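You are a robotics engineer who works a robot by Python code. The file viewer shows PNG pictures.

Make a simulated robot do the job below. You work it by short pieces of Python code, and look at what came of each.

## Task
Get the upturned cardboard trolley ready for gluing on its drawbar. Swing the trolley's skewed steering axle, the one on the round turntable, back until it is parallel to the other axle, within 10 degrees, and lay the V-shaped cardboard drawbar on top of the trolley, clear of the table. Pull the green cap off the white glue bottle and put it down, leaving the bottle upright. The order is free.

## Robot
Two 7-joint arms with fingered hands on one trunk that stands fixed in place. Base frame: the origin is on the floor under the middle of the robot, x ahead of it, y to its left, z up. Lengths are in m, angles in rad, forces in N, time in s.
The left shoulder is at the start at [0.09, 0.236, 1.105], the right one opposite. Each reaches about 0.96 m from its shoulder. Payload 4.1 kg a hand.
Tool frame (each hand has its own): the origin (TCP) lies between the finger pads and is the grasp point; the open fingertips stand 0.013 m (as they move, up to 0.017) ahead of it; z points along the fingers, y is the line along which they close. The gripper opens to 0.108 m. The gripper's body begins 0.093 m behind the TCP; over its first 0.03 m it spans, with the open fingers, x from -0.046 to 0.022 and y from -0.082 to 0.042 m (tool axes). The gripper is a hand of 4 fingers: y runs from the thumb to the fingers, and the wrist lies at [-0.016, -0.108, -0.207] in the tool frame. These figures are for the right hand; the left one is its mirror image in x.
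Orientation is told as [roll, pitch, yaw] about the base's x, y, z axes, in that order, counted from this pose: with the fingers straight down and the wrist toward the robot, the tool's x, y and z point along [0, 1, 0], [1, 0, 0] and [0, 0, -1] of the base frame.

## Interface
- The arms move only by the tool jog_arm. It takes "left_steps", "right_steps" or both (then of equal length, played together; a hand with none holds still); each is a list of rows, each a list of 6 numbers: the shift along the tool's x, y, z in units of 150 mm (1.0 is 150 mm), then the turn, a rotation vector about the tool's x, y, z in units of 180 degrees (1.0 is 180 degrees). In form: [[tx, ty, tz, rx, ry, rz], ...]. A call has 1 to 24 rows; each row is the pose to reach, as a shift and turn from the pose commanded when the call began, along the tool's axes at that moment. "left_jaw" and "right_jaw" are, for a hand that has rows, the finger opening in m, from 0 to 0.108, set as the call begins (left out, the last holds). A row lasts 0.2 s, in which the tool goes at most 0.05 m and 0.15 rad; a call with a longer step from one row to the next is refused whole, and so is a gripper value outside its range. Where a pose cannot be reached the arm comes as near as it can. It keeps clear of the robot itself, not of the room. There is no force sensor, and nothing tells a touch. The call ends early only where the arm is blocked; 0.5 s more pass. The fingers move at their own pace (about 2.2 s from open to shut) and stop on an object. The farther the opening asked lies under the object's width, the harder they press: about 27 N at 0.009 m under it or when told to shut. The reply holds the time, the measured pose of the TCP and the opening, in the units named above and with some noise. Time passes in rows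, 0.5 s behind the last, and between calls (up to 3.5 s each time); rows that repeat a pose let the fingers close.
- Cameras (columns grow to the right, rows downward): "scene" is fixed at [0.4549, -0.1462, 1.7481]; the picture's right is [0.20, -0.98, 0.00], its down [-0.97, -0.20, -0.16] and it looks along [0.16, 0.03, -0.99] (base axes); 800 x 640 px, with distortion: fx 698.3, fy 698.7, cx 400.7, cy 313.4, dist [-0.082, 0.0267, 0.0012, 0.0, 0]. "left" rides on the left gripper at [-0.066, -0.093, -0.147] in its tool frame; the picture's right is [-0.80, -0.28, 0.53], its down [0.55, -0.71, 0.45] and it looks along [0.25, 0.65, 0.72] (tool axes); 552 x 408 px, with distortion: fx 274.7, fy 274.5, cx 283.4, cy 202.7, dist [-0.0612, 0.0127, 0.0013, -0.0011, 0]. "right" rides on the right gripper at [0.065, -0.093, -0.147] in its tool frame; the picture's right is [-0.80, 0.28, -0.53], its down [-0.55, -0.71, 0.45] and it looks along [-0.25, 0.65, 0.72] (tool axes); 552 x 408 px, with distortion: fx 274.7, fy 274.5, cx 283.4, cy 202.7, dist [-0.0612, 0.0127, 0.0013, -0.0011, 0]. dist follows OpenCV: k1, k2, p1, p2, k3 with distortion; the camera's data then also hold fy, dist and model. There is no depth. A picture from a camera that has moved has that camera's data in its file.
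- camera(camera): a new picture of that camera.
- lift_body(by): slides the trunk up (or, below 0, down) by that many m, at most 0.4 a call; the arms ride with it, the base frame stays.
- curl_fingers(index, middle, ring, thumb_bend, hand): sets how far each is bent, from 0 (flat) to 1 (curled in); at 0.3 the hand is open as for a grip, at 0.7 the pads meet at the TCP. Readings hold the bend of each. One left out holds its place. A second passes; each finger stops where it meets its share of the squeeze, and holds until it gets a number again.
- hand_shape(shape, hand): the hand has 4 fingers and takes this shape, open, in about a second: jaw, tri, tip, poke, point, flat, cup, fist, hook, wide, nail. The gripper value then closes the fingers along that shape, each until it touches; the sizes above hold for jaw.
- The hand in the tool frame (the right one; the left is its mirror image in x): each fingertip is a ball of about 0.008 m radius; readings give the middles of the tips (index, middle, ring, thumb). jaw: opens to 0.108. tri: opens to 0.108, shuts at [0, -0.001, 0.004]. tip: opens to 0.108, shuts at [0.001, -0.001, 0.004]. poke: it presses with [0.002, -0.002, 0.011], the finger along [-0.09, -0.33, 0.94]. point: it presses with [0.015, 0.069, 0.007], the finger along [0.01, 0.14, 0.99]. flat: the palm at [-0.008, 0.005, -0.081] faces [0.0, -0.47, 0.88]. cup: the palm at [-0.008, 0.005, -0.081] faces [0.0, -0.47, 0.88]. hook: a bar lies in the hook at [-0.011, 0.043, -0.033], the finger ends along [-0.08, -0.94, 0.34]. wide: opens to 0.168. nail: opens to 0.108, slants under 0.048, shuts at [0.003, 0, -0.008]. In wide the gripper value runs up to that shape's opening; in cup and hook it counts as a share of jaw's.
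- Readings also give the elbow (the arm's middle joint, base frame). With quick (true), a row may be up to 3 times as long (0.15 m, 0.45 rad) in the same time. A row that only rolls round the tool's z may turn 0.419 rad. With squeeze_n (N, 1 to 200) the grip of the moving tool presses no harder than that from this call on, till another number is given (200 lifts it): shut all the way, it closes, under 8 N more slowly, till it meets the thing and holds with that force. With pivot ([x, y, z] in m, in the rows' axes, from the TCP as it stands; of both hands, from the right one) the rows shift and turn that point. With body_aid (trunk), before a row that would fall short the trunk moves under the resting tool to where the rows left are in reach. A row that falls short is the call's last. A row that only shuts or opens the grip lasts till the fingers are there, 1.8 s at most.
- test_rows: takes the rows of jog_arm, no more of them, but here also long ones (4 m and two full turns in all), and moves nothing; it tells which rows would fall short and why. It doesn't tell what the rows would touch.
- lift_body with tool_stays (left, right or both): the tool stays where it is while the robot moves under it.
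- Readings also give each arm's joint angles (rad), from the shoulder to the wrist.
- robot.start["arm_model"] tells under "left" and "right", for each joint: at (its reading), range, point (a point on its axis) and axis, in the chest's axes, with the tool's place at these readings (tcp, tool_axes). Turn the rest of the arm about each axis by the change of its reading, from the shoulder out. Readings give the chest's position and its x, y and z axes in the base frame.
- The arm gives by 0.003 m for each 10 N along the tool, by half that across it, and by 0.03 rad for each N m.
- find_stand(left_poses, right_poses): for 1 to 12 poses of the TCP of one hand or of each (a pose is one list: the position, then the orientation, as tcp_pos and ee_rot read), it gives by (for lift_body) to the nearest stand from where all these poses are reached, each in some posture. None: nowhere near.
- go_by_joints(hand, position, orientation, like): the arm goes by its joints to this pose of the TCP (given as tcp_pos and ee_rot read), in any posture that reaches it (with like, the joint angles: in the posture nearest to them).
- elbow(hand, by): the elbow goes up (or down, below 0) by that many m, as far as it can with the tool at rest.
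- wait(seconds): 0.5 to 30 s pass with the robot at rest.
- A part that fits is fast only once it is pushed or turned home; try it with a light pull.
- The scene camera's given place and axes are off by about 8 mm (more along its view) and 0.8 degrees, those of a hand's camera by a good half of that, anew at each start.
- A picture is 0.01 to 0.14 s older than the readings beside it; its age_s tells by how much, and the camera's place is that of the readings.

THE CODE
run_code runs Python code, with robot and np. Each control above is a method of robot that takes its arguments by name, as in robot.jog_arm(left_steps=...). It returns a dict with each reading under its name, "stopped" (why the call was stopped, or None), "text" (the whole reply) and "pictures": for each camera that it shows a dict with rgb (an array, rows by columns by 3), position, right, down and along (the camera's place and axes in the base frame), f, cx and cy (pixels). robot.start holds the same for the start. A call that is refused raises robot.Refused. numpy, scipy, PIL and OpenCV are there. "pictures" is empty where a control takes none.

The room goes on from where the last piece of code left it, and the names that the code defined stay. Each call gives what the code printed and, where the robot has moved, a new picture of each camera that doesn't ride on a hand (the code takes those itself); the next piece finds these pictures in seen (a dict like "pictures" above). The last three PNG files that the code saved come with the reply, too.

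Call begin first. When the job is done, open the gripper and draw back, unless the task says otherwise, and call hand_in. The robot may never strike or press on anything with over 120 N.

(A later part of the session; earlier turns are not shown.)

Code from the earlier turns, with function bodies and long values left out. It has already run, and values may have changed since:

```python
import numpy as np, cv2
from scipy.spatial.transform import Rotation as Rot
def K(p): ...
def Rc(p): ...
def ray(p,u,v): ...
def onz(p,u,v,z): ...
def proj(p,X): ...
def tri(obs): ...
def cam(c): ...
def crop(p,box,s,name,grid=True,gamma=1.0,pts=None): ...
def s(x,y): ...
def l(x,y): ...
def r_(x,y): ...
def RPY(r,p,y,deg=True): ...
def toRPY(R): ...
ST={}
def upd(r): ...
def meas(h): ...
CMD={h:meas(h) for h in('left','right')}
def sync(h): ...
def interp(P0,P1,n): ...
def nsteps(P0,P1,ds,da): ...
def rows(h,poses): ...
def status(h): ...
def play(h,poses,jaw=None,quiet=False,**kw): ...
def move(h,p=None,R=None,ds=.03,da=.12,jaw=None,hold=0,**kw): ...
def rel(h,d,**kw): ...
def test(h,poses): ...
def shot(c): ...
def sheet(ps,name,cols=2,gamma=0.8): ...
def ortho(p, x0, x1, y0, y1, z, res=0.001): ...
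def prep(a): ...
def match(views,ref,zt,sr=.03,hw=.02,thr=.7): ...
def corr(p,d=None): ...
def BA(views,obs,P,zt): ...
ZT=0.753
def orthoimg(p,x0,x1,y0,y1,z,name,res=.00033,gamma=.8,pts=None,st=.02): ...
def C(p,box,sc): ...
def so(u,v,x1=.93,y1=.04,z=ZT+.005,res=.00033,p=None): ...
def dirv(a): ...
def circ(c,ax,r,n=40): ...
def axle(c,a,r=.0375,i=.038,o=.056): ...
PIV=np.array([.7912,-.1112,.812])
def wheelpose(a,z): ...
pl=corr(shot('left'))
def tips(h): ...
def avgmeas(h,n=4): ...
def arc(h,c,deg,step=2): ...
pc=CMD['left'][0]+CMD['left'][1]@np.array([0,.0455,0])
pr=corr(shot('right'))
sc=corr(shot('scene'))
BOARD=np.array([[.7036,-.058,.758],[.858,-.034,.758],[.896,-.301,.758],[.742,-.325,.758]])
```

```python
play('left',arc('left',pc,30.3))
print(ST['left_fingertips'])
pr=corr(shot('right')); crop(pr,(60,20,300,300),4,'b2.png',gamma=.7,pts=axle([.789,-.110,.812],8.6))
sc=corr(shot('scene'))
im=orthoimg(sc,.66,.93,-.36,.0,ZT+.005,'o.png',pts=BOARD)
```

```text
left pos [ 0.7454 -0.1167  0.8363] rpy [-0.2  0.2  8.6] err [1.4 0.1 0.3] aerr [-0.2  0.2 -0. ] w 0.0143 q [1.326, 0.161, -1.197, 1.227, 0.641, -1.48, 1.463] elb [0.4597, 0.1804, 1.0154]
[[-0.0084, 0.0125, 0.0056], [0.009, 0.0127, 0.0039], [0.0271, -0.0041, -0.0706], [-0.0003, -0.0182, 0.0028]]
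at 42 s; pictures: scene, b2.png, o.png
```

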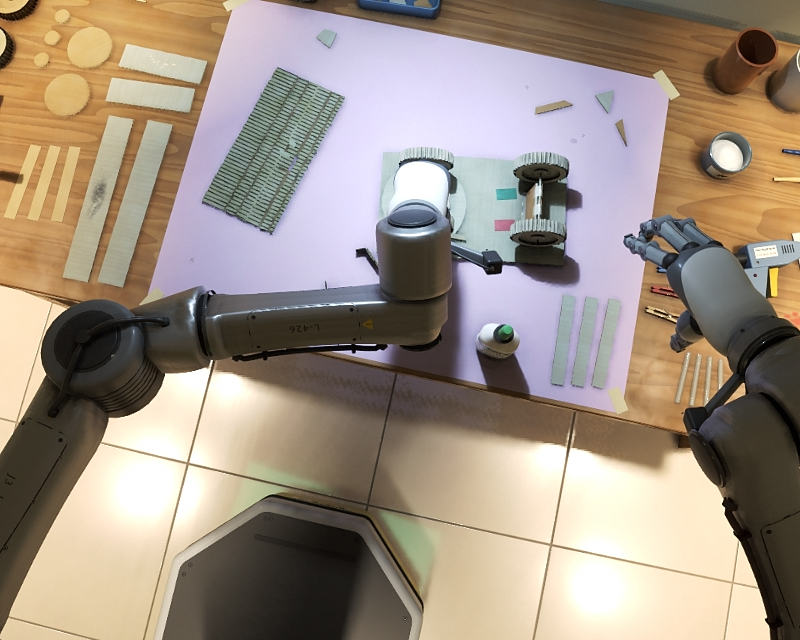

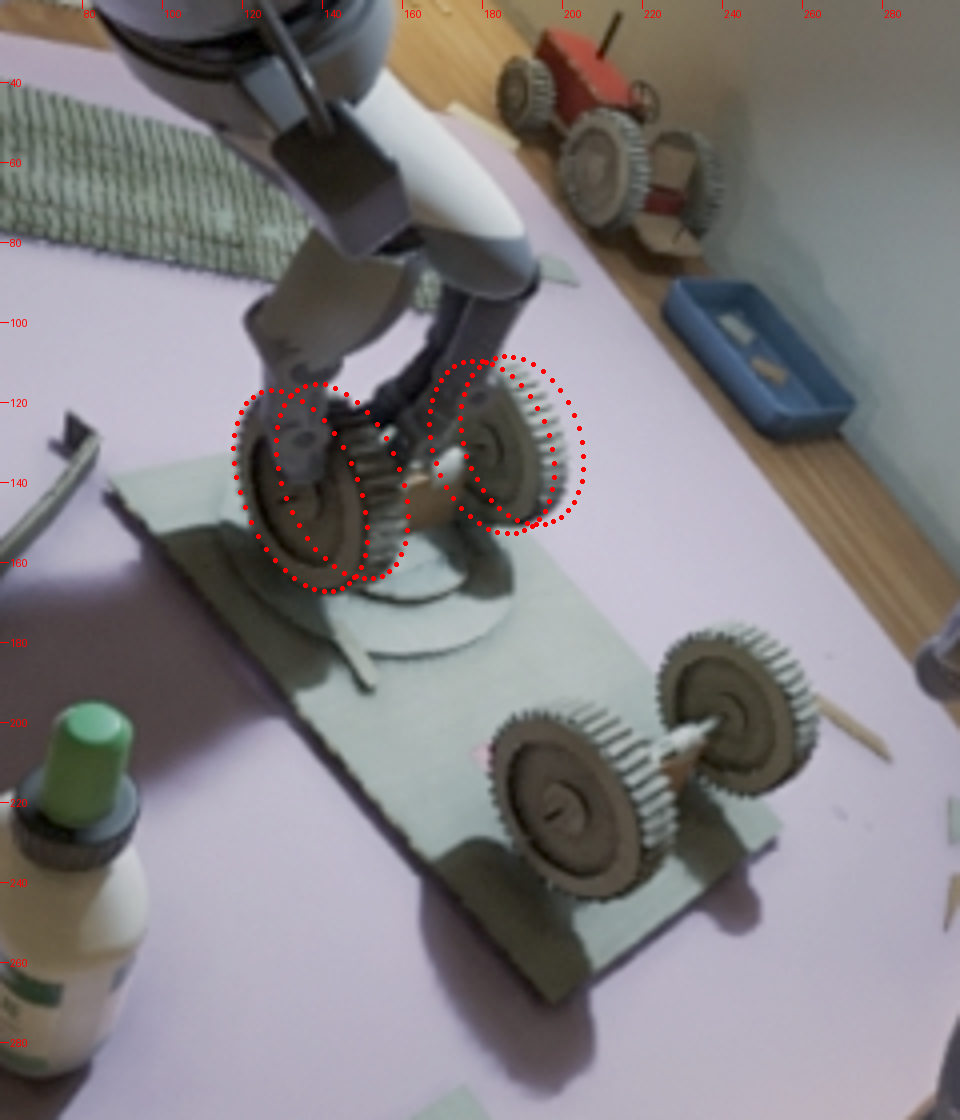

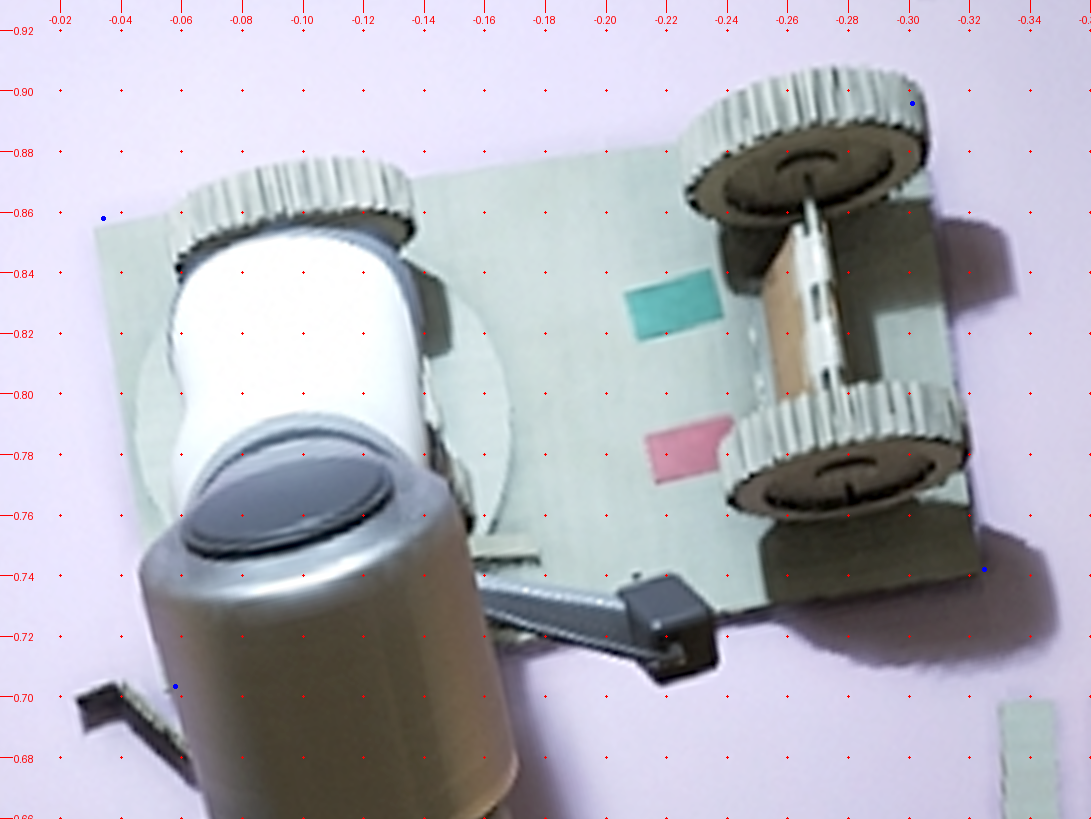

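```python
play('left',[CMD['left']]*4,jaw=0.04)
rel('left',[0,0,.07],ds=.015)
move('left',[.66,.06,.96],RPY(0,0,-25))
robot.wait(seconds=.5)
pl=corr(shot('left')); pr=corr(shot('right')); sc=corr(shot('scene'))
im=orthoimg(sc,.66,.93,-.36,.0,.812,'o.png')
crop(pl,(300,20,552,300),4,'b1.png',gamma=.7)
crop(pr,(60,60,300,300),5,'b2.png',gamma=.7)
```

```text
left pos [ 0.7454 -0.1168  0.8361] rpy [-0.2  0.2  8.5] err [ 1.4 -0.   0.1] aerr [-0.2  0.2 -0.1] w 0.0395 q [1.326, 0.161, -1.197, 1.227, 0.641, -1.478, 1.461] elb [0.4597, 0.1804, 1.0154]
left pos [ 0.7445 -0.1158  0.9065] rpy [-0.2  0.2  8.6] err [0.5 1.  0.5] aerr [-0.2  0.2 -0. ] w 0.0395 q [1.405, 0.187, -1.129, 1.269, 0.702, -1.567, 1.428] elb [0.4655, 0.1826, 1.0554]
left pos [0.6601 0.061  0.9597] rpy [ -0.3  -0.1 -24.9] err [ 0.1  1.  -0.3] aerr [-0.4  0.   0.1] w 0.0395 q [1.208, 0.785, -0.934, 2.0, 0.974, -1.426, 0.939] elb [0.4266, 0.4157, 1.0585]
at 48 s; pictures: scene, o.png, b1.png, b2.png
```

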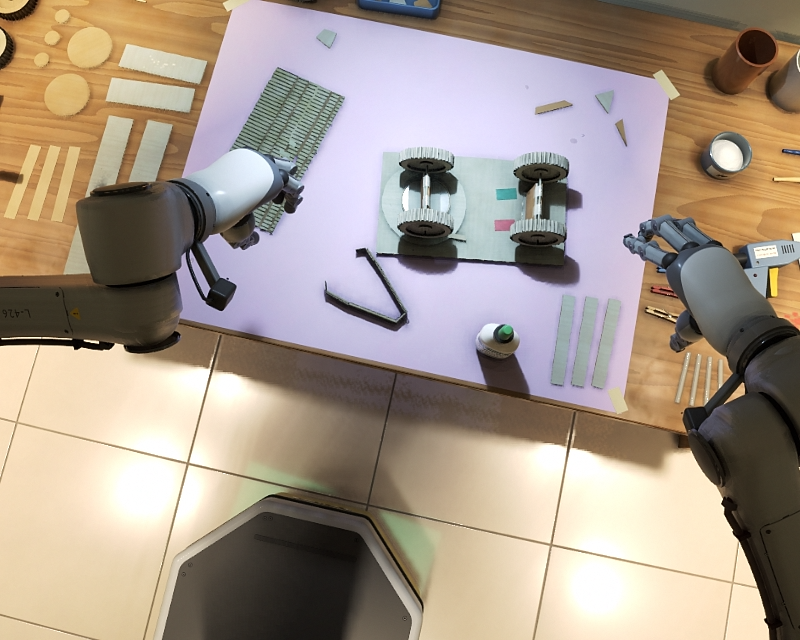

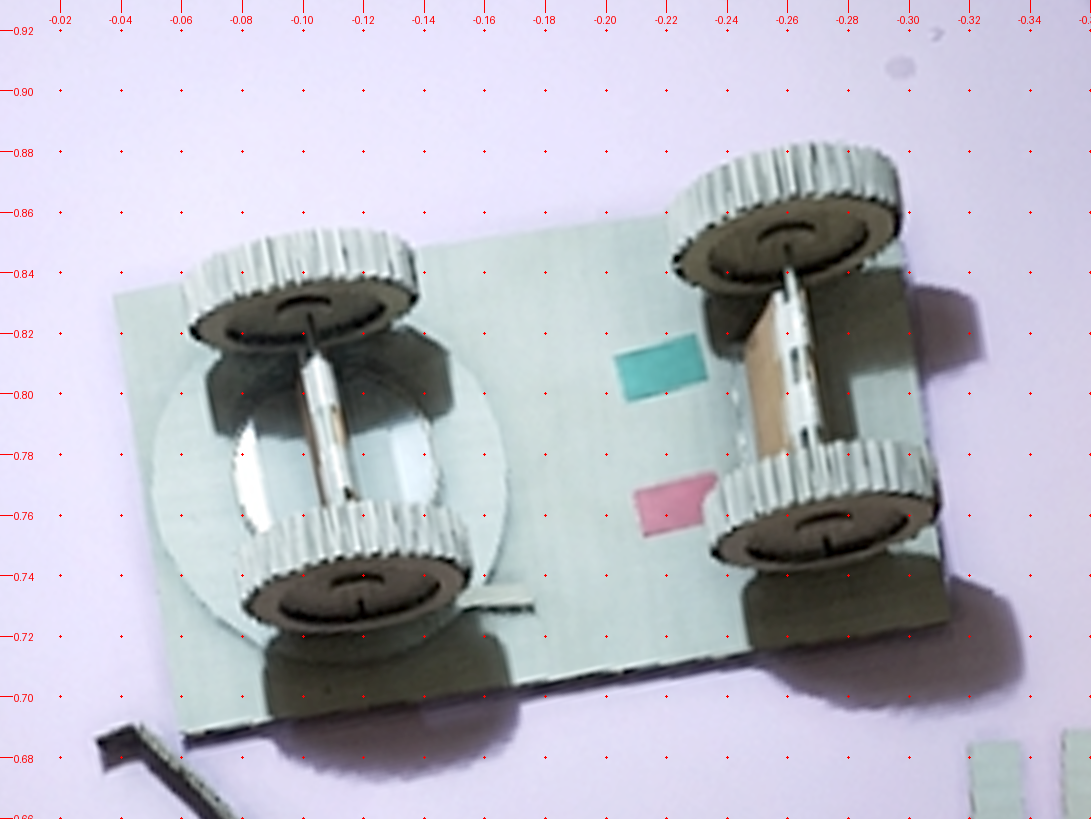

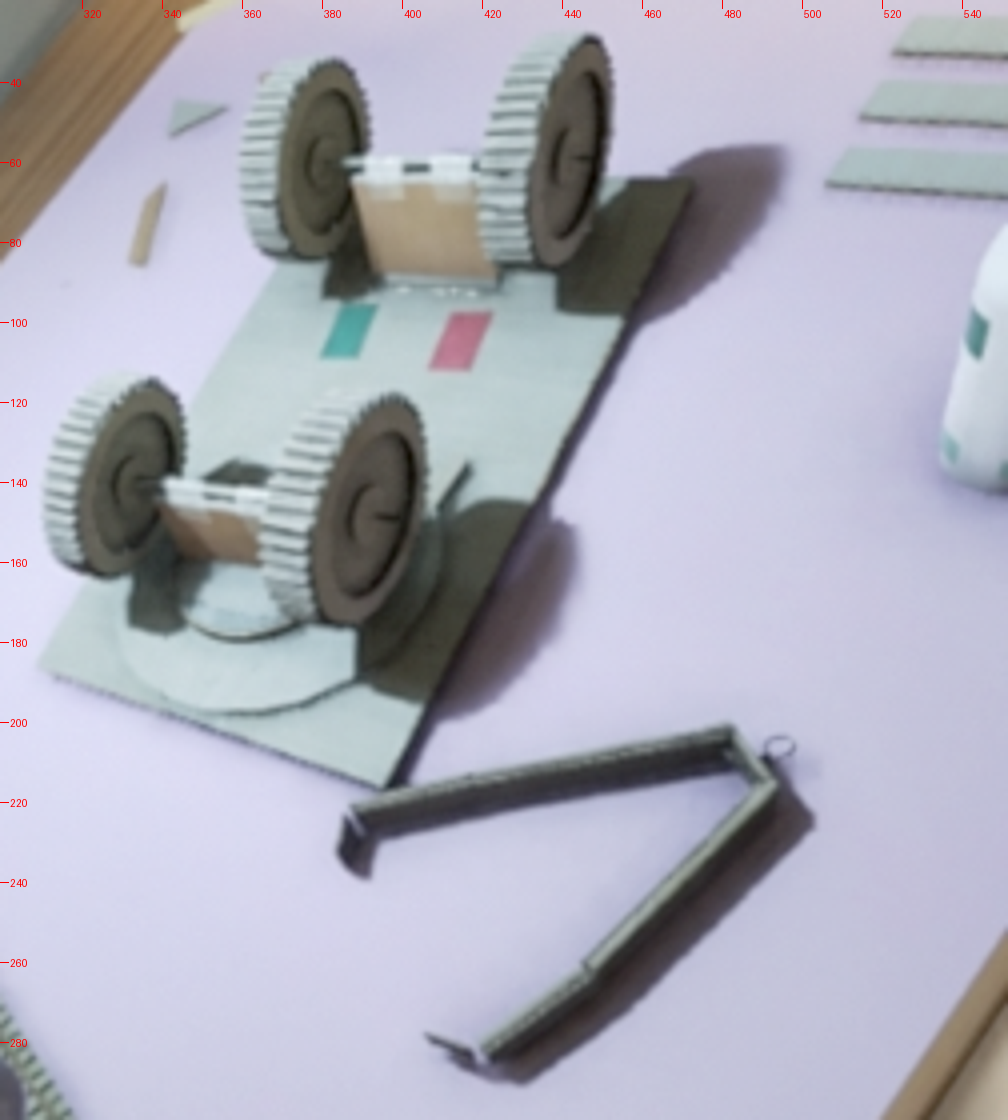

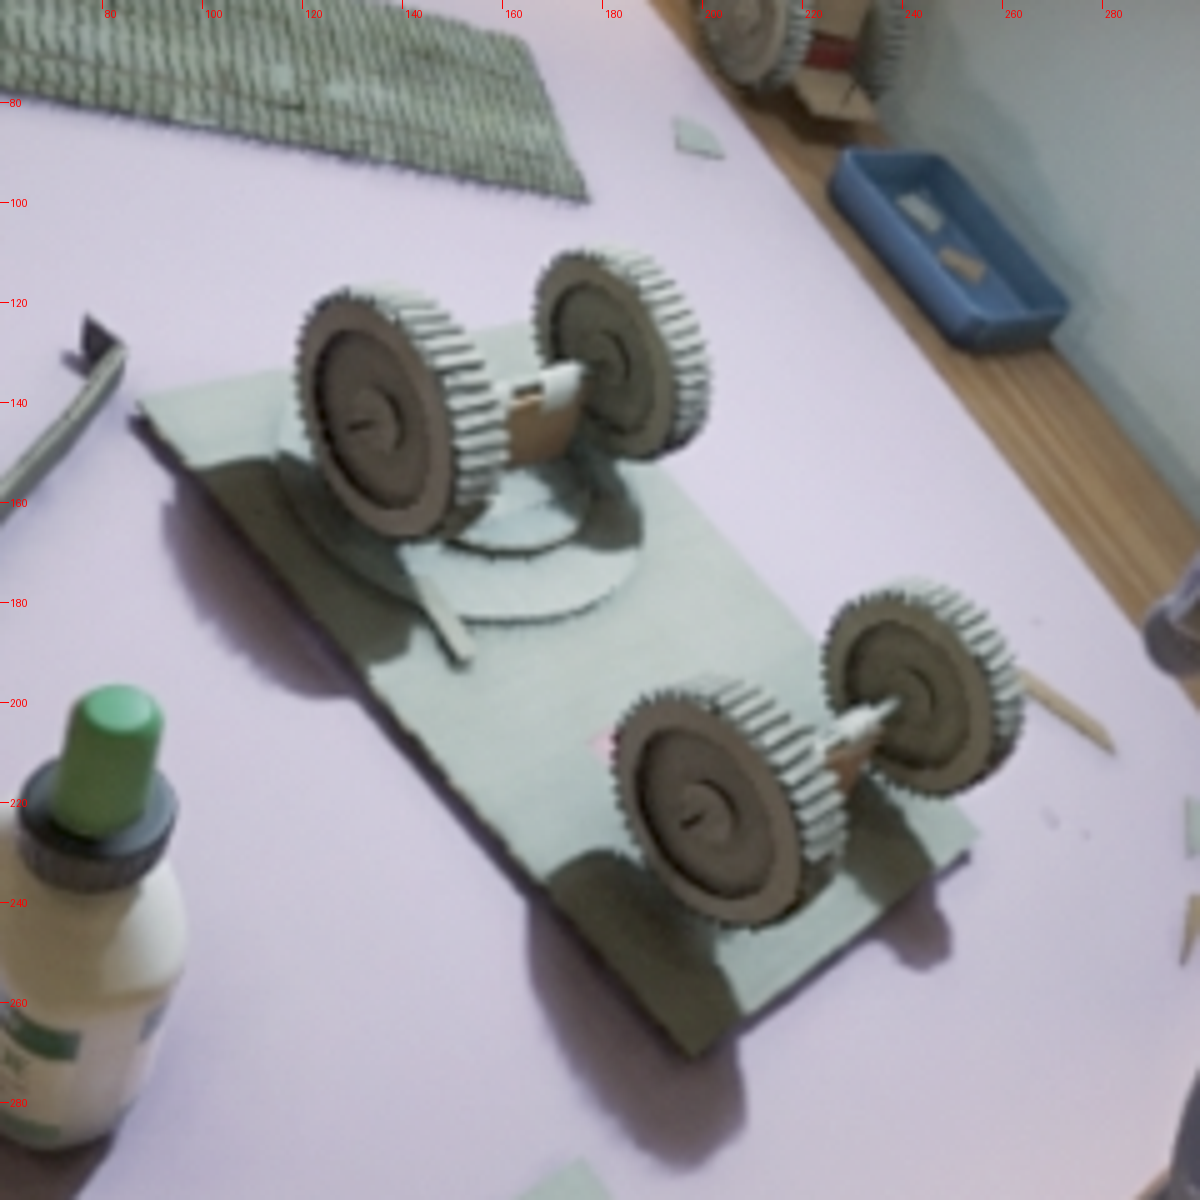

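```python
HV=[]
move('right',[0.60,-0.36,0.98],RPY(0,-20,35))
for yaw in (-35,-80,5):
    move('left',[.68,-.10,.94],RPY(0,0,yaw),jaw=.024)
    robot.wait(seconds=.5)
    p=corr(shot('right')); p['other']=meas('left'); HV.append(p)
print(ST['left_fingertips'])
def toolview(p):
    # camera expressed in the other hand's tool frame
    t,R=p['other']; q=dict(p); q['position']=R.T@(p['position']-t)
    for k in('right','down','along'): q[k]=R.T@p[k]
    return q
HT=[toolview(p) for p in HV]
for i,q in enumerate(HT):
    u,v=proj(q,[0,0,-.05])[0].astype(int); print(u,v,q['position'])
    crop(q,(max(0,u-90),max(0,v-80),max(0,u-90)+180,max(0,v-80)+170),5,'h%d.png'%i,gamma=.6,pts=np.array(ST['left_fingertips']))
```

```text
right pos [ 0.6016 -0.3608  0.9809] rpy [ -0.2 -20.1  35.1] err [ 1.6 -0.8  0.9] aerr [-0.1 -0.2 -0. ] w 0.1077 q [0.314, 1.356, -0.077, 2.166, 1.41, -0.874, 0.138] elb [0.1664, -0.6051, 1.0363]
left pos [ 0.6801 -0.1     0.9402] rpy [ -0.1   0.1 -35.1] err [0.1 0.  0.2] aerr [ 0.   0.1 -0.1] w 0.0249 q [1.342, 0.443, -1.047, 1.681, 0.941, -1.33, 0.838] elb [0.4671, 0.2815, 1.0581]
left pos [ 0.6799 -0.0997  0.9404] rpy [ -0.2  -0.1 -80.3] err [-0.1  0.3  0.4] aerr [-0.1  0.2 -0.3] w 0.0251 q [1.37, 0.442, -0.948, 1.45, 1.508, -1.204, -0.201] elb [0.4684, 0.2784, 1.0745]
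left pos [ 0.6809 -0.0997  0.9397] rpy [-0.4 -0.1  5.1] err [ 0.9  0.3 -0.3] aerr [-0.4 -0.1  0.1] w 0.0251 q [1.386, 0.309, -1.108, 1.62, 0.745, -1.719, 1.513] elb [0.4739, 0.2289, 1.0644]
[[-0.0099, 0.0193, 0.0041], [0.0087, 0.0205, 0.004], [0.0264, -0.0073, -0.0602], [0.0013, -0.0198, 0.0033]]
193 56 [-0.3718 -0.0245 -0.145 ]
193 55 [-0.279   0.2474 -0.1442]
193 56 [-0.2696 -0.2589 -0.1444]
at 57 s; pictures: scene, h0.png, h1.png, h2.png
```

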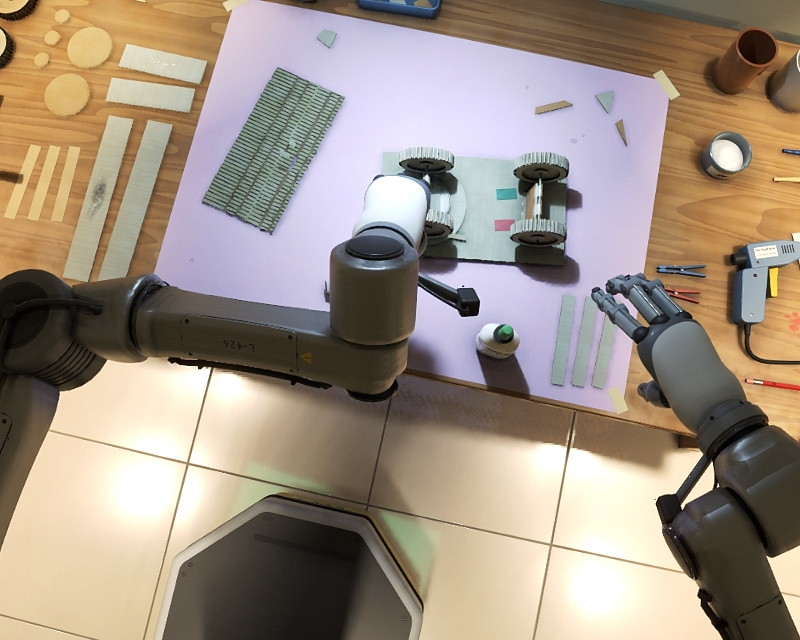

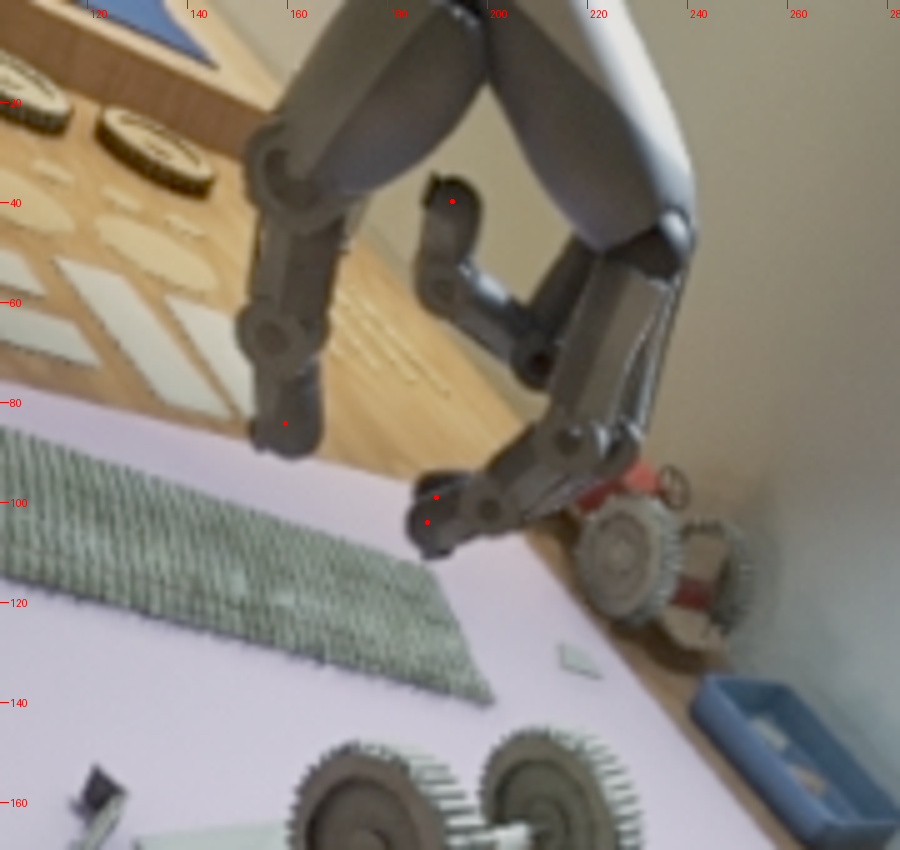

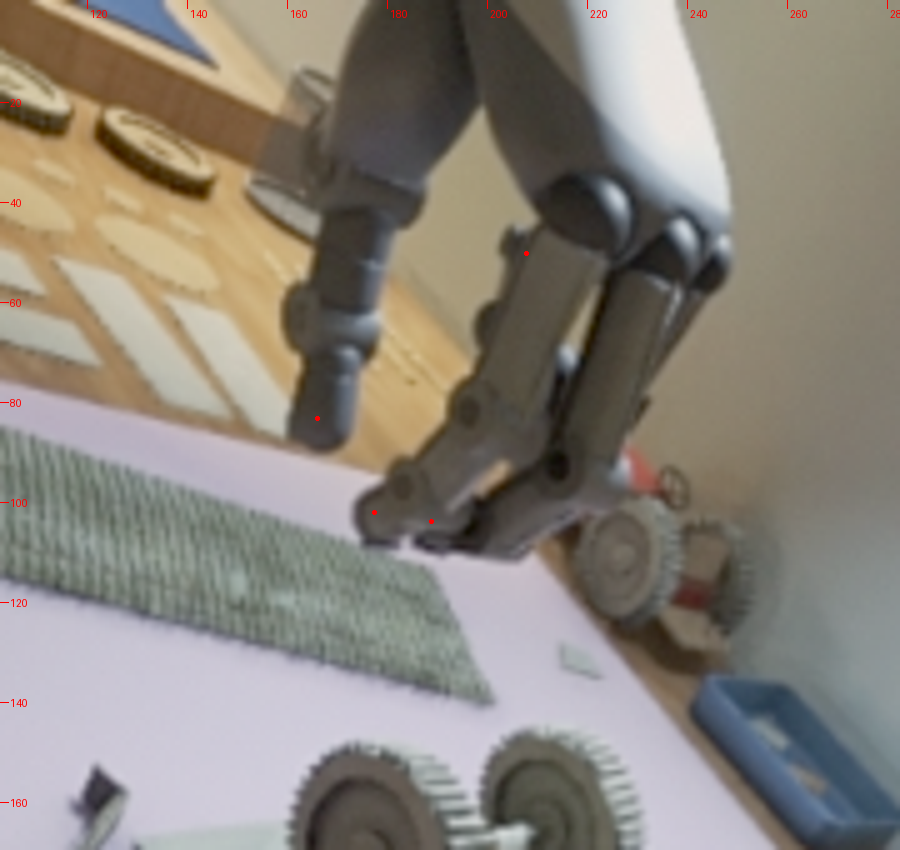

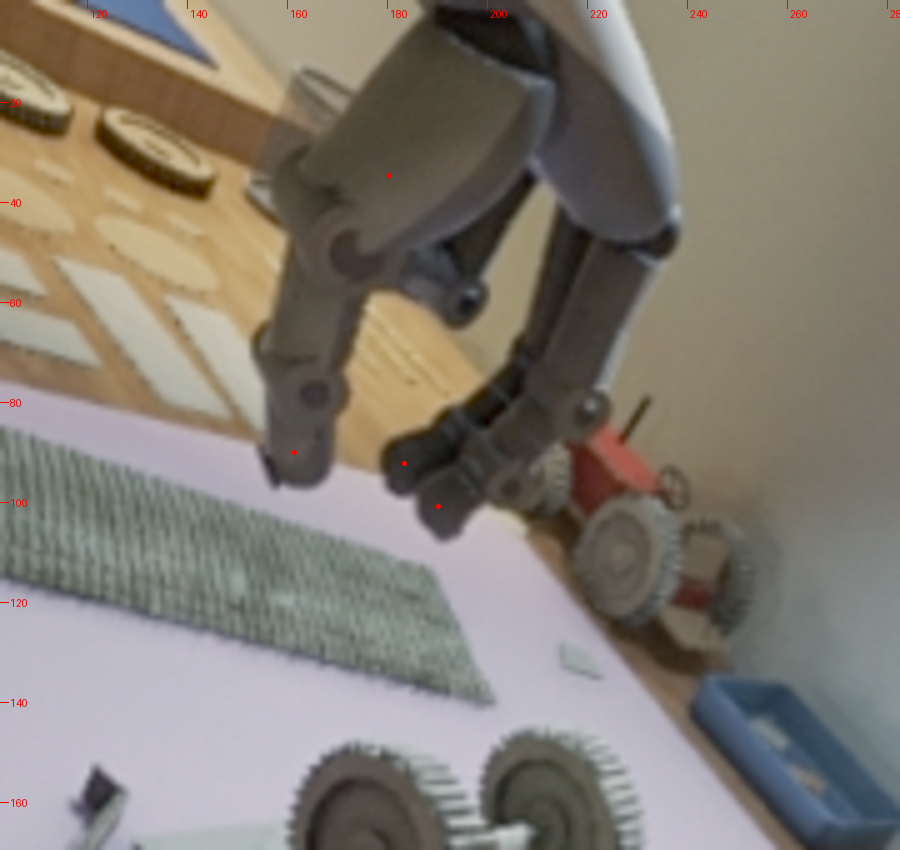

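```python
h0,h1,h2=[C(q,(103,0),5) for q in HT]
for n,o in {
'idx PIP side':[h0(568,440),h1(468,410),h2(593,407)],
'idx DIP side':[h0(490,511),h1(402,487),h2(510,487)],
'th IP side':[h0(268,337),h2(315,392)],
'th MCP side':[h0(272,165),h2(345,252)],
'ring PIP':[h0(540,360),h2(467,300)],
'idx MCP':[h0(660,240),h1(585,212),h2(655,235)],
'mid PIP':[h0(618,447),h1(558,467)],
}.items(): print(n,*tri(o))
def onx(q,u,v,x):
    o,d=ray(q,u,v); return o+d*(x-o[0])/d[0]
for n,pt,x in [('mid PIP outer',(640,450),.01),('back of hand',(695,210),.01),('thumb outer',(243,160),0),('thumb IP outer',(236,335),0),('thumb top',(345,0),0),('back top',(620,0),0),('mid DIP low',(510,533),.0)]:
    print(n,onx(*h0(*pt),x))
```

```text
idx PIP side [-0.0215  0.0381 -0.0385] [0.0012 0.0008 0.0015]
idx DIP side [-0.0183  0.0299 -0.0105] [0.0001 0.0002 0.0001]
th IP side [-0.0091 -0.0309 -0.0182] [0.0003 0.0003]
th MCP side [-0.0145 -0.0439 -0.0539] [0.0003 0.0003]
ring PIP [ 0.0234  0.0285 -0.039 ] [0.0001 0.0001]
idx MCP [-0.0143  0.034  -0.0865] [0.0017 0.0006 0.002 ]
mid PIP [-0.0017  0.0524 -0.0365] [0.0006 0.0006]
mid PIP outer [ 0.01    0.06   -0.0362]
back of hand [ 0.01    0.0408 -0.095 ]
thumb outer [ 0.     -0.0502 -0.048 ]
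thumb IP outer [ 0.     -0.0375 -0.0111]
thumb top [ 0.     -0.0446 -0.0891]
back top [ 0.      0.0029 -0.1229]
mid DIP low [ 0.      0.0401 -0.0008]
at 57 s; pictures: none, as the robot has not moved
```

```python
def chain(pts,n=4):
    pts=np.array(pts,float); return np.vstack([a+(b-a)*t for a,b in zip(pts[:-1],pts[1:]) for t in np.linspace(0,1,n)])
HL=np.vstack([chain([(0.001,-0.020,0.003,.009),(0.003,-0.028,-0.018,.013),(0.002,-0.040,-0.054,.016),(0.005,-0.03,-0.09,.022)]),
 chain([(-0.010,0.0195,0.004,.009),(-0.010,0.030,-0.0105,.009),(-0.011,0.038,-0.0385,.011),(-0.012,0.032,-0.08,.012)]),
 chain([(0.009,0.0205,0.004,.009),(0.009,0.037,-0.009,.009),(0.009,0.052,-0.0365,.011),(0.011,0.038,-0.08,.012)]),
 chain([(0.027,-0.007,-0.06,.009),(0.029,-0.003,-0.042,.009),(0.032,0.0285,-0.039,.011),(0.034,0.034,-0.08,.012)])])
O2=np.array([.7885,-.1095,0]); es=dirv(8.3); et=dirv(8.3-90)
def st(P): P=np.atleast_2d(P); return np.c_[(P-O2)@es,(P-O2)@et,P[:,2]]
def obst(P):
    # distance to things, each extended downward (so a vertical way out is free)
    s,t,z=st(P).T; D=[]
    for t0,a,b in[(0,-.057,-.039),(0,.036,.054),(.155,-.057,-.038),(.155,.038,.057)]:
        ds=np.maximum(a-s,s-b); dr=np.hypot(t-t0,np.maximum(z-.812,0))-.0385
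        D.append(np.hypot(np.maximum(ds,0),np.maximum(dr,0))+np.minimum(np.maximum(ds,dr),0))
    for t0 in(0,.155):
        q=np.c_[abs(s)-.045,abs(t-t0)-.004,z-.816]; D.append(np.linalg.norm(np.maximum(q,0),axis=1)+np.minimum(q.max(1),0))
    q=np.c_[np.hypot(s,t)-.037,z-.768]; D.append(np.linalg.norm(np.maximum(q,0),axis=1)+np.minimum(q.max(1),0))
    return np.min(D,0)
DB=dict(tabL=(.6426,.0061),endL=(.6289,.0024),kinkL=(.6186,-.0337),tipL=(.6073,-.1055),tipR=(.6232,-.1152),endR=(.7002,-.0412),tabR=(.6965,-.0256))
DBP=np.vstack([chain(list(DB.values()),8),[[.6116,-.119],[.609,-.123]]]); DBP=np.c_[DBP,np.zeros(len(DBP))]
DBC=np.array([.642,-.06,0])
from scipy.optimize import differential_evolution
def Rz(a): return Rot.from_euler('z',a,degrees=True).as_matrix()
def config(x,hand,arm,flip):
    s,t,th,f=x; c=O2+s*es+t*et; Q=Rz(th)
    a,b=(np.r_[DB['tipL'],0],np.r_[DB['kinkL'],0]) if arm=='L' else (np.r_[DB['tipR'],0],np.r_[DB['endR'],0])
    g=a+(b-a)/np.linalg.norm(b-a)*f; yaw=np.degrees(np.arctan2(*(b-a)[1::-1]))-90+180*flip
    H=HL.copy()
    if hand=='right': H[:,0]*=-1
    g2=c+Q@(g-DBC)+[0,0,.774]; R=RPY(0,0,yaw+th)
    return (DBP-DBC)@Q.T+c+[0,0,.766],H[:,:3]@R.T+g2,H[:,3],g,yaw,g2,(yaw+th+180)%360-180
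def score(x,*a):
    D,H,r,g,yaw,g2,y2=config(x,*a)
    lo,hi=(-115,30) if a[0]=='left' else (-30,115)
    cd=obst(D).min()-.003; ch=(obst(H)-r).min(); over=np.maximum(abs(st(D)[:,0])-.082,0).max()
    return -min(cd,ch)+over+.001*max(lo-y2,y2-hi,0)
for hand in('left','right'):
  for arm in 'LR':
    flip=0 if hand=='left' or arm=='L' else 0
    o=differential_evolution(score,[(-.05,.05),(.04,.12),(-180,180),(.035,.08)],args=(hand,arm,0),seed=1,maxiter=60,popsize=20,tol=1e-3,polish=False)
    D,H,r,g,yaw,g2,y2=config(o.x,hand,arm,0)
    print(hand,arm,round(-o.fun,4),o.x,'pick',g,round(yaw,1),'place',g2,round(y2,1),'cd',(obst(D).min()-.003).round(4),'ch',(obst(H)-r).min().round(4))
```

```text
left L -0.0018 [-0.0071  0.1177 22.9651  0.0683] pick [ 0.6179 -0.038   0.    ] -8.9 place [ 0.7677 -0.2162  0.774 ] 14.0 cd -0.0018 ch 0.0028
left R -0.005 [ -0.0203   0.0672 -12.4071   0.0417] pick [ 0.6533 -0.0863  0.    ] -46.1 place [ 0.7834 -0.2071  0.774 ] -58.5 cd -0.005 ch -0.0001
right L -0.0018 [ 0.0075  0.1175 23.4621  0.0778] pick [ 0.6194 -0.0286  0.    ] -8.9 place [ 0.7797 -0.2049  0.774 ] 14.5 cd -0.0018 ch 0.0024
right R -0.0007 [-0.0184  0.0945 82.575   0.0513] pick [ 0.6602 -0.0797  0.    ] -46.1 place [ 0.8058 -0.1902  0.774 ] 36.4 cd -0.0007 ch 0.0024
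at 57 s; pictures: none, as the robot has not moved
```

```python
upd(robot.hand_shape(shape='tip',hand='left'))
HV=[]
for yaw in (5,-80,-35):
    move('left',[.68,-.10,.92],RPY(0,0,yaw),jaw=.018,hold=3)
    robot.wait(seconds=.5)
    p=corr(shot('right')); p['other']=meas('left'); HV.append(p)
print(ST['left_fingertips'])
HT=[toolview(p) for p in HV]
for i,q in enumerate(HT):
    crop(q,(103,0,283,150),5,'h%d.png'%i,gamma=.6,pts=np.array(ST['left_fingertips']))
```

```text
left pos [ 0.6815 -0.0987  0.9196] rpy [-0.1 -0.1  4.9] err [ 1.5  1.3 -0.4] aerr [-0.1 -0.1 -0.1] w 0.0405 q [1.358, 0.304, -1.129, 1.616, 0.717, -1.7, 1.517] elb [0.4696, 0.228, 1.0516]
left pos [ 0.6816 -0.0989  0.9201] rpy [ -0.1  -0.1 -80.1] err [1.6 1.1 0.1] aerr [-0.1  0.  -0.1] w 0.0153 q [1.372, 0.456, -1.007, 1.454, 1.522, -1.145, -0.201] elb [0.4685, 0.2849, 1.0729]
left pos [ 0.6817 -0.099   0.92  ] rpy [ -0.2  -0.2 -34.8] err [1.7 1.  0. ] aerr [-0.3 -0.1  0.2] w 0.0153 q [1.351, 0.466, -1.126, 1.688, 0.934, -1.258, 0.885] elb [0.4653, 0.2884, 1.065]
[[-0.0002, 0.0158, 0.0042], [0.0086, -0.0049, -0.0502], [0.0264, -0.0073, -0.0602], [0.0004, -0.0169, 0.0041]]
at 66 s; pictures: scene, h0.png, h1.png, h2.png
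```

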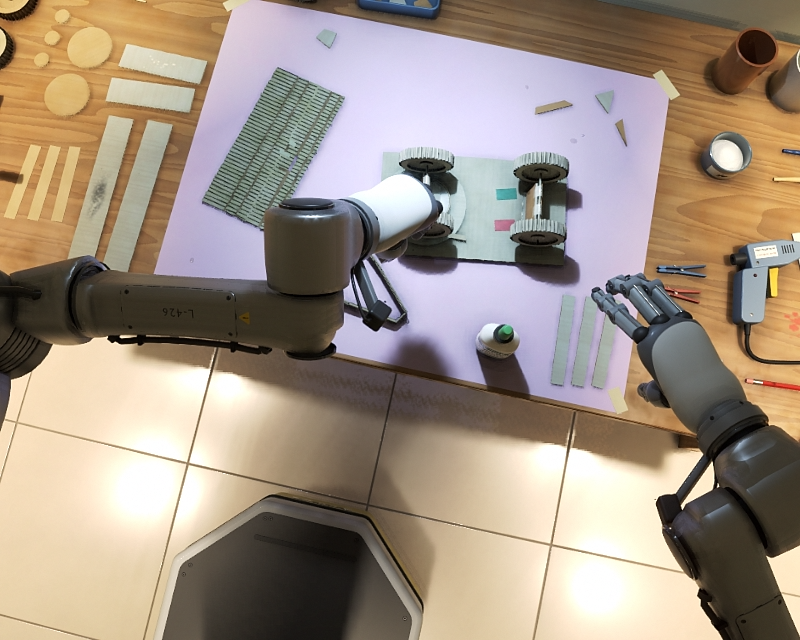

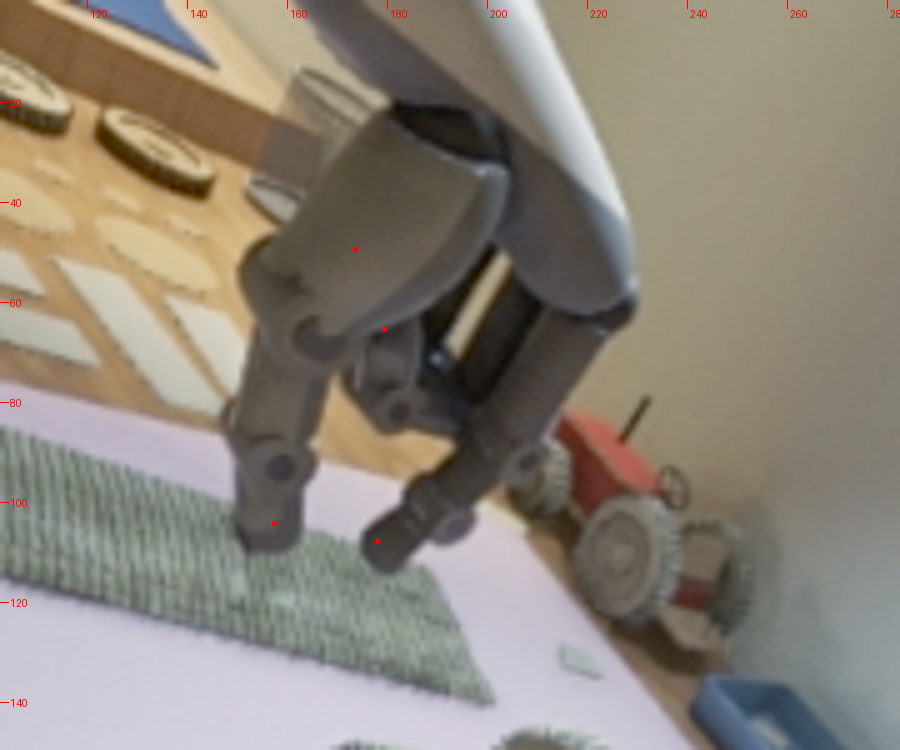

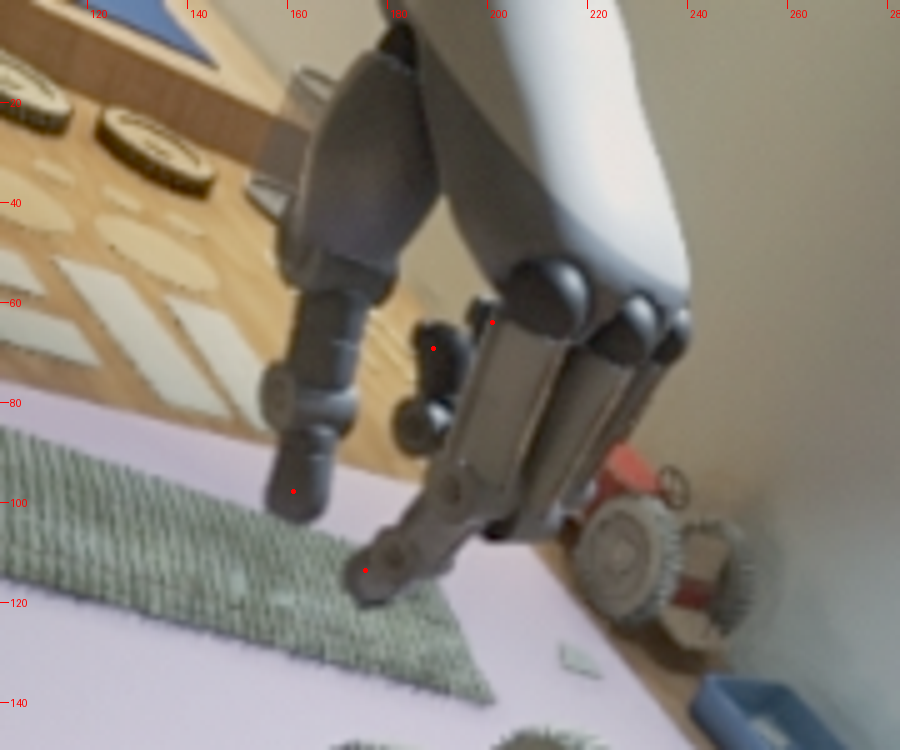

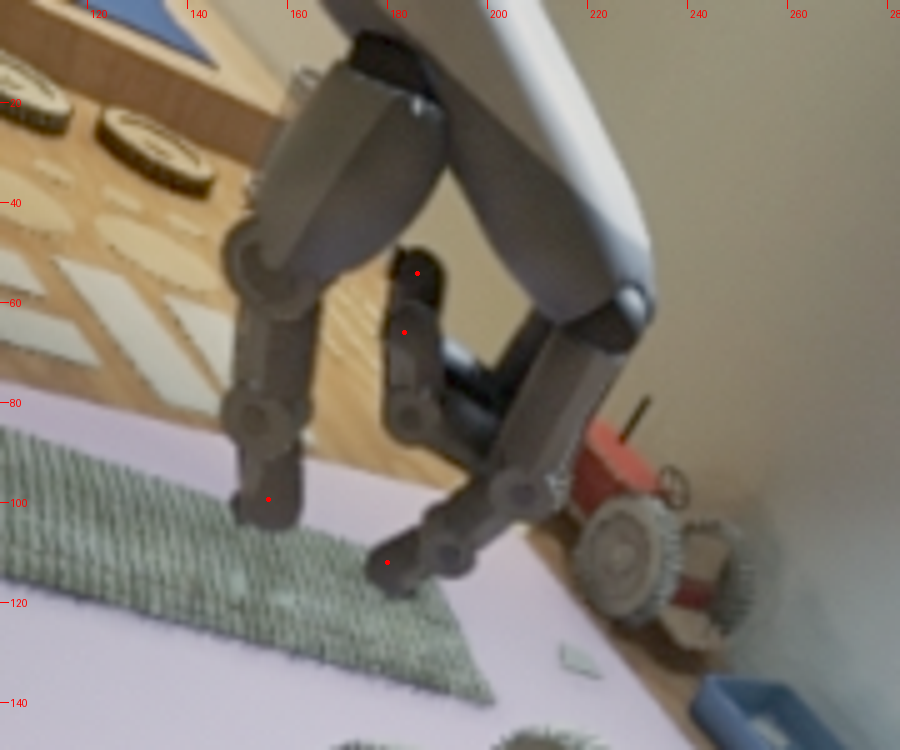

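```python
HL=np.vstack([chain([(0.0,-0.017,0.004,.009),(0.002,-0.026,-0.018,.012),(0.002,-0.039,-0.054,.016),(0.005,-0.03,-0.09,.022)]),
 chain([(0,0.016,0.004,.009),(-0.002,0.026,-0.010,.009),(-0.006,0.034,-0.0375,.011),(-0.012,0.032,-0.08,.012)]),
 chain([(0.009,-0.005,-0.05,.009),(0.009,0.002,-0.033,.009),(0.010,0.033,-0.034,.011),(0.011,0.038,-0.08,.012)]),
 chain([(0.027,-0.007,-0.06,.009),(0.029,-0.003,-0.042,.009),(0.032,0.0285,-0.039,.011),(0.034,0.034,-0.08,.012)]),
 chain([(0.012,0.0,-0.10,.035),(0.016,-0.05,-0.14,.04)])])
def config(x,hand,arm,flip):
    s,t,th,f,ro,pi=x; c=O2+s*es+t*et; Q=Rz(th)
    a,b=(np.r_[DB['tipL'],0],np.r_[DB['kinkL'],0]) if arm=='L' else (np.r_[DB['tipR'],0],np.r_[DB['endR'],0])
    g=a+(b-a)/np.linalg.norm(b-a)*f; yaw=np.degrees(np.arctan2(*(b-a)[1::-1]))-90+180*flip
    H=HL.copy(); H[:,2]-=.004
    if hand=='right': H[:,0]*=-1
    g2=c+Q@(g-DBC)+[0,0,.769]; R=RPY(ro,pi,yaw+th)
    return (DBP-DBC)@Q.T+c+[0,0,.766],H[:,:3]@R.T+g2,H[:,3],g,yaw,g2,(yaw+th+180)%360-180
def score(x,*a):
    D,H,r,g,yaw,g2,y2=config(x,*a)
    lo,hi=(-120,30) if a[0]=='left' else (-30,120)
    cd=obst(D).min()-.003; ch=(obst(H)-r).min(); over=np.maximum(abs(st(D)[:,0])-.092,0).max()
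    return -min(cd,ch)+over+.001*max(lo-y2,y2-hi,0)+1e-5*abs(x[4])+1e-4*abs(x[5])
for hand in('left','right'):
  for arm in 'LR':
   for ro in (1,30):
    o=differential_evolution(score,[(-.05,.05),(.04,.12),(-180,180),(.025,.085),(-ro,ro),(-6,6)],args=(hand,arm,0),seed=1,maxiter=80,popsize=15,tol=1e-3,polish=False)
    D,H,r,g,yaw,g2,y2=config(o.x,hand,arm,0)
    print(hand,arm,round(-o.fun,4),o.x,'pick',g[:2],round(yaw,1),'place',g2[:2],round(y2,1),'cd',(obst(D).min()-.003).round(4),'ch',(obst(H)-r).min().round(4))
```

```text
left L 0.0044 [ -0.0151   0.0904 -69.3236   0.048   -0.9707   4.3884] pick [ 0.6148 -0.0581] -8.9 place [ 0.7787 -0.1749] -78.3 cd 0.0048 ch 0.0048
left L 0.0051 [ -0.0215   0.0828 -85.4892   0.0849  19.5735   5.6919] pick [ 0.6205 -0.0216] -8.9 place [ 0.8158 -0.1701] -94.4 cd 0.0059 ch 0.0059
left R -0.0019 [ 0.0067  0.1054 28.6678  0.081   0.0552  0.0004] pick [ 0.6816 -0.0591] -46.1 place [ 0.8446 -0.193 ] -17.5 cd -0.0019 ch 0.003
left R 0.0021 [  0.0331   0.0782 -54.1913   0.027    2.374   -0.1365] pick [ 0.6427 -0.0965] -46.1 place [ 0.8033 -0.204 ] -100.3 cd 0.0021 ch 0.004
right L -0.0018 [ 0.0078  0.1177 23.0422  0.0806 -0.0452 -0.0007] pick [ 0.6198 -0.0259] -8.9 place [ 0.7795 -0.2021] 14.1 cd -0.0018 ch 0.0032
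right L -0.0019 [ 0.0086  0.1053 28.6966  0.0716 -0.1445  0.0016] pick [ 0.6184 -0.0347] -8.9 place [ 0.7794 -0.2017] 19.8 cd -0.0019 ch 0.0033
right R 0.0034 [  0.0209   0.087  149.8708   0.0843   0.9472  -5.4118] pick [ 0.684  -0.0568] -46.1 place [ 0.7838 -0.1743] 103.7 cd 0.004 ch 0.004
right R 0.0041 [  0.0139   0.0874 147.6796   0.084    6.8203  -5.4358] pick [ 0.6838 -0.057 ] -46.1 place [ 0.7779 -0.1742] 101.5 cd 0.0047 ch 0.0047
at 66 s; pictures: none, as the robot has not moved
```

```python
XP=np.array([-0.0151,0.0904,-69.3,0.048,0,3.5])
D,H,r,g,yaw,g2,y2=config(XP,'left','L',0)
print(g,yaw,g2,y2,obst(D).min(),(obst(H)-r).min())
RP=RPY(0,3.5,yaw)
def tcp_for(pt,R): return np.array(pt)-R@np.array([0,-.0005,.004])
move('left',tcp_for([g[0],g[1],.86],RP),RP,jaw=.028)
move('left',tcp_for([g[0],g[1],.795],RP),RP,ds=.015)
move('right',[0.56,-0.33,0.97],RPY(0,-10,35))
robot.wait(seconds=.5)
pl=corr(shot('left')); pr=corr(shot('right'))
print(ST['left_fingertips'],tips('left'))
DB3=np.c_[DBP[:,:2],np.full(len(DBP),.767)]
crop(pl,(200,130,470,400),4,'b1.png',gamma=.6,pts=np.vstack([DB3,tips('left')]))
crop(pr,(0,40,250,290),4,'b2.png',gamma=.6,pts=np.vstack([DB3,tips('left')]))
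orthoimg(sc,.66,.93,-.36,.0,.76,'o.png',pts=np.vstack([D,H[H[:,2]<.83]]));
```

```text
[ 0.6148 -0.0581  0.    ] -8.9439397954216 [ 0.7788 -0.175   0.769 ] -78.2439397954216 0.007793358596114013 0.003472493254619364
left pos [ 0.6157 -0.0582  0.8641] rpy [ 0.1  3.4 -8.8] err [ 0.2 -0.   0.1] aerr [ 0.  -0.1  0.2] w 0.0239 q [1.23, 0.473, -1.194, 1.916, 0.737, -1.6, 1.44] elb [0.4549, 0.3021, 1.0182]
left pos [ 0.6155 -0.0579  0.7986] rpy [ 0.2  3.6 -8.8] err [ 0.   0.3 -0.4] aerr [0.2 0.  0.2] w 0.0239 q [1.141, 0.445, -1.265, 1.861, 0.625, -1.522, 1.438] elb [0.443, 0.3042, 0.9834]
right pos [ 0.5614 -0.3315  0.9696] rpy [ -0.3 -10.   35.1] err [ 1.4 -1.5 -0.4] aerr [-0.2 -0.2  0. ] w 0.1077 q [0.389, 1.407, -0.171, 2.29, 1.367, -1.021, 0.311] elb [0.1715, -0.606, 1.068]
[[0.0002, 0.0208, 0.0037], [0.0086, -0.0049, -0.0502], [0.0271, -0.0084, -0.0598], [0.0005, -0.0216, 0.0042]] [[ 0.6353 -0.0611  0.7934]
 [ 0.6145 -0.0496  0.8488]
 [ 0.6145 -0.0309  0.8587]
 [ 0.5935 -0.0544  0.7955]]
at 70 s; pictures: scene, b1.png, b2.png, o.png
```

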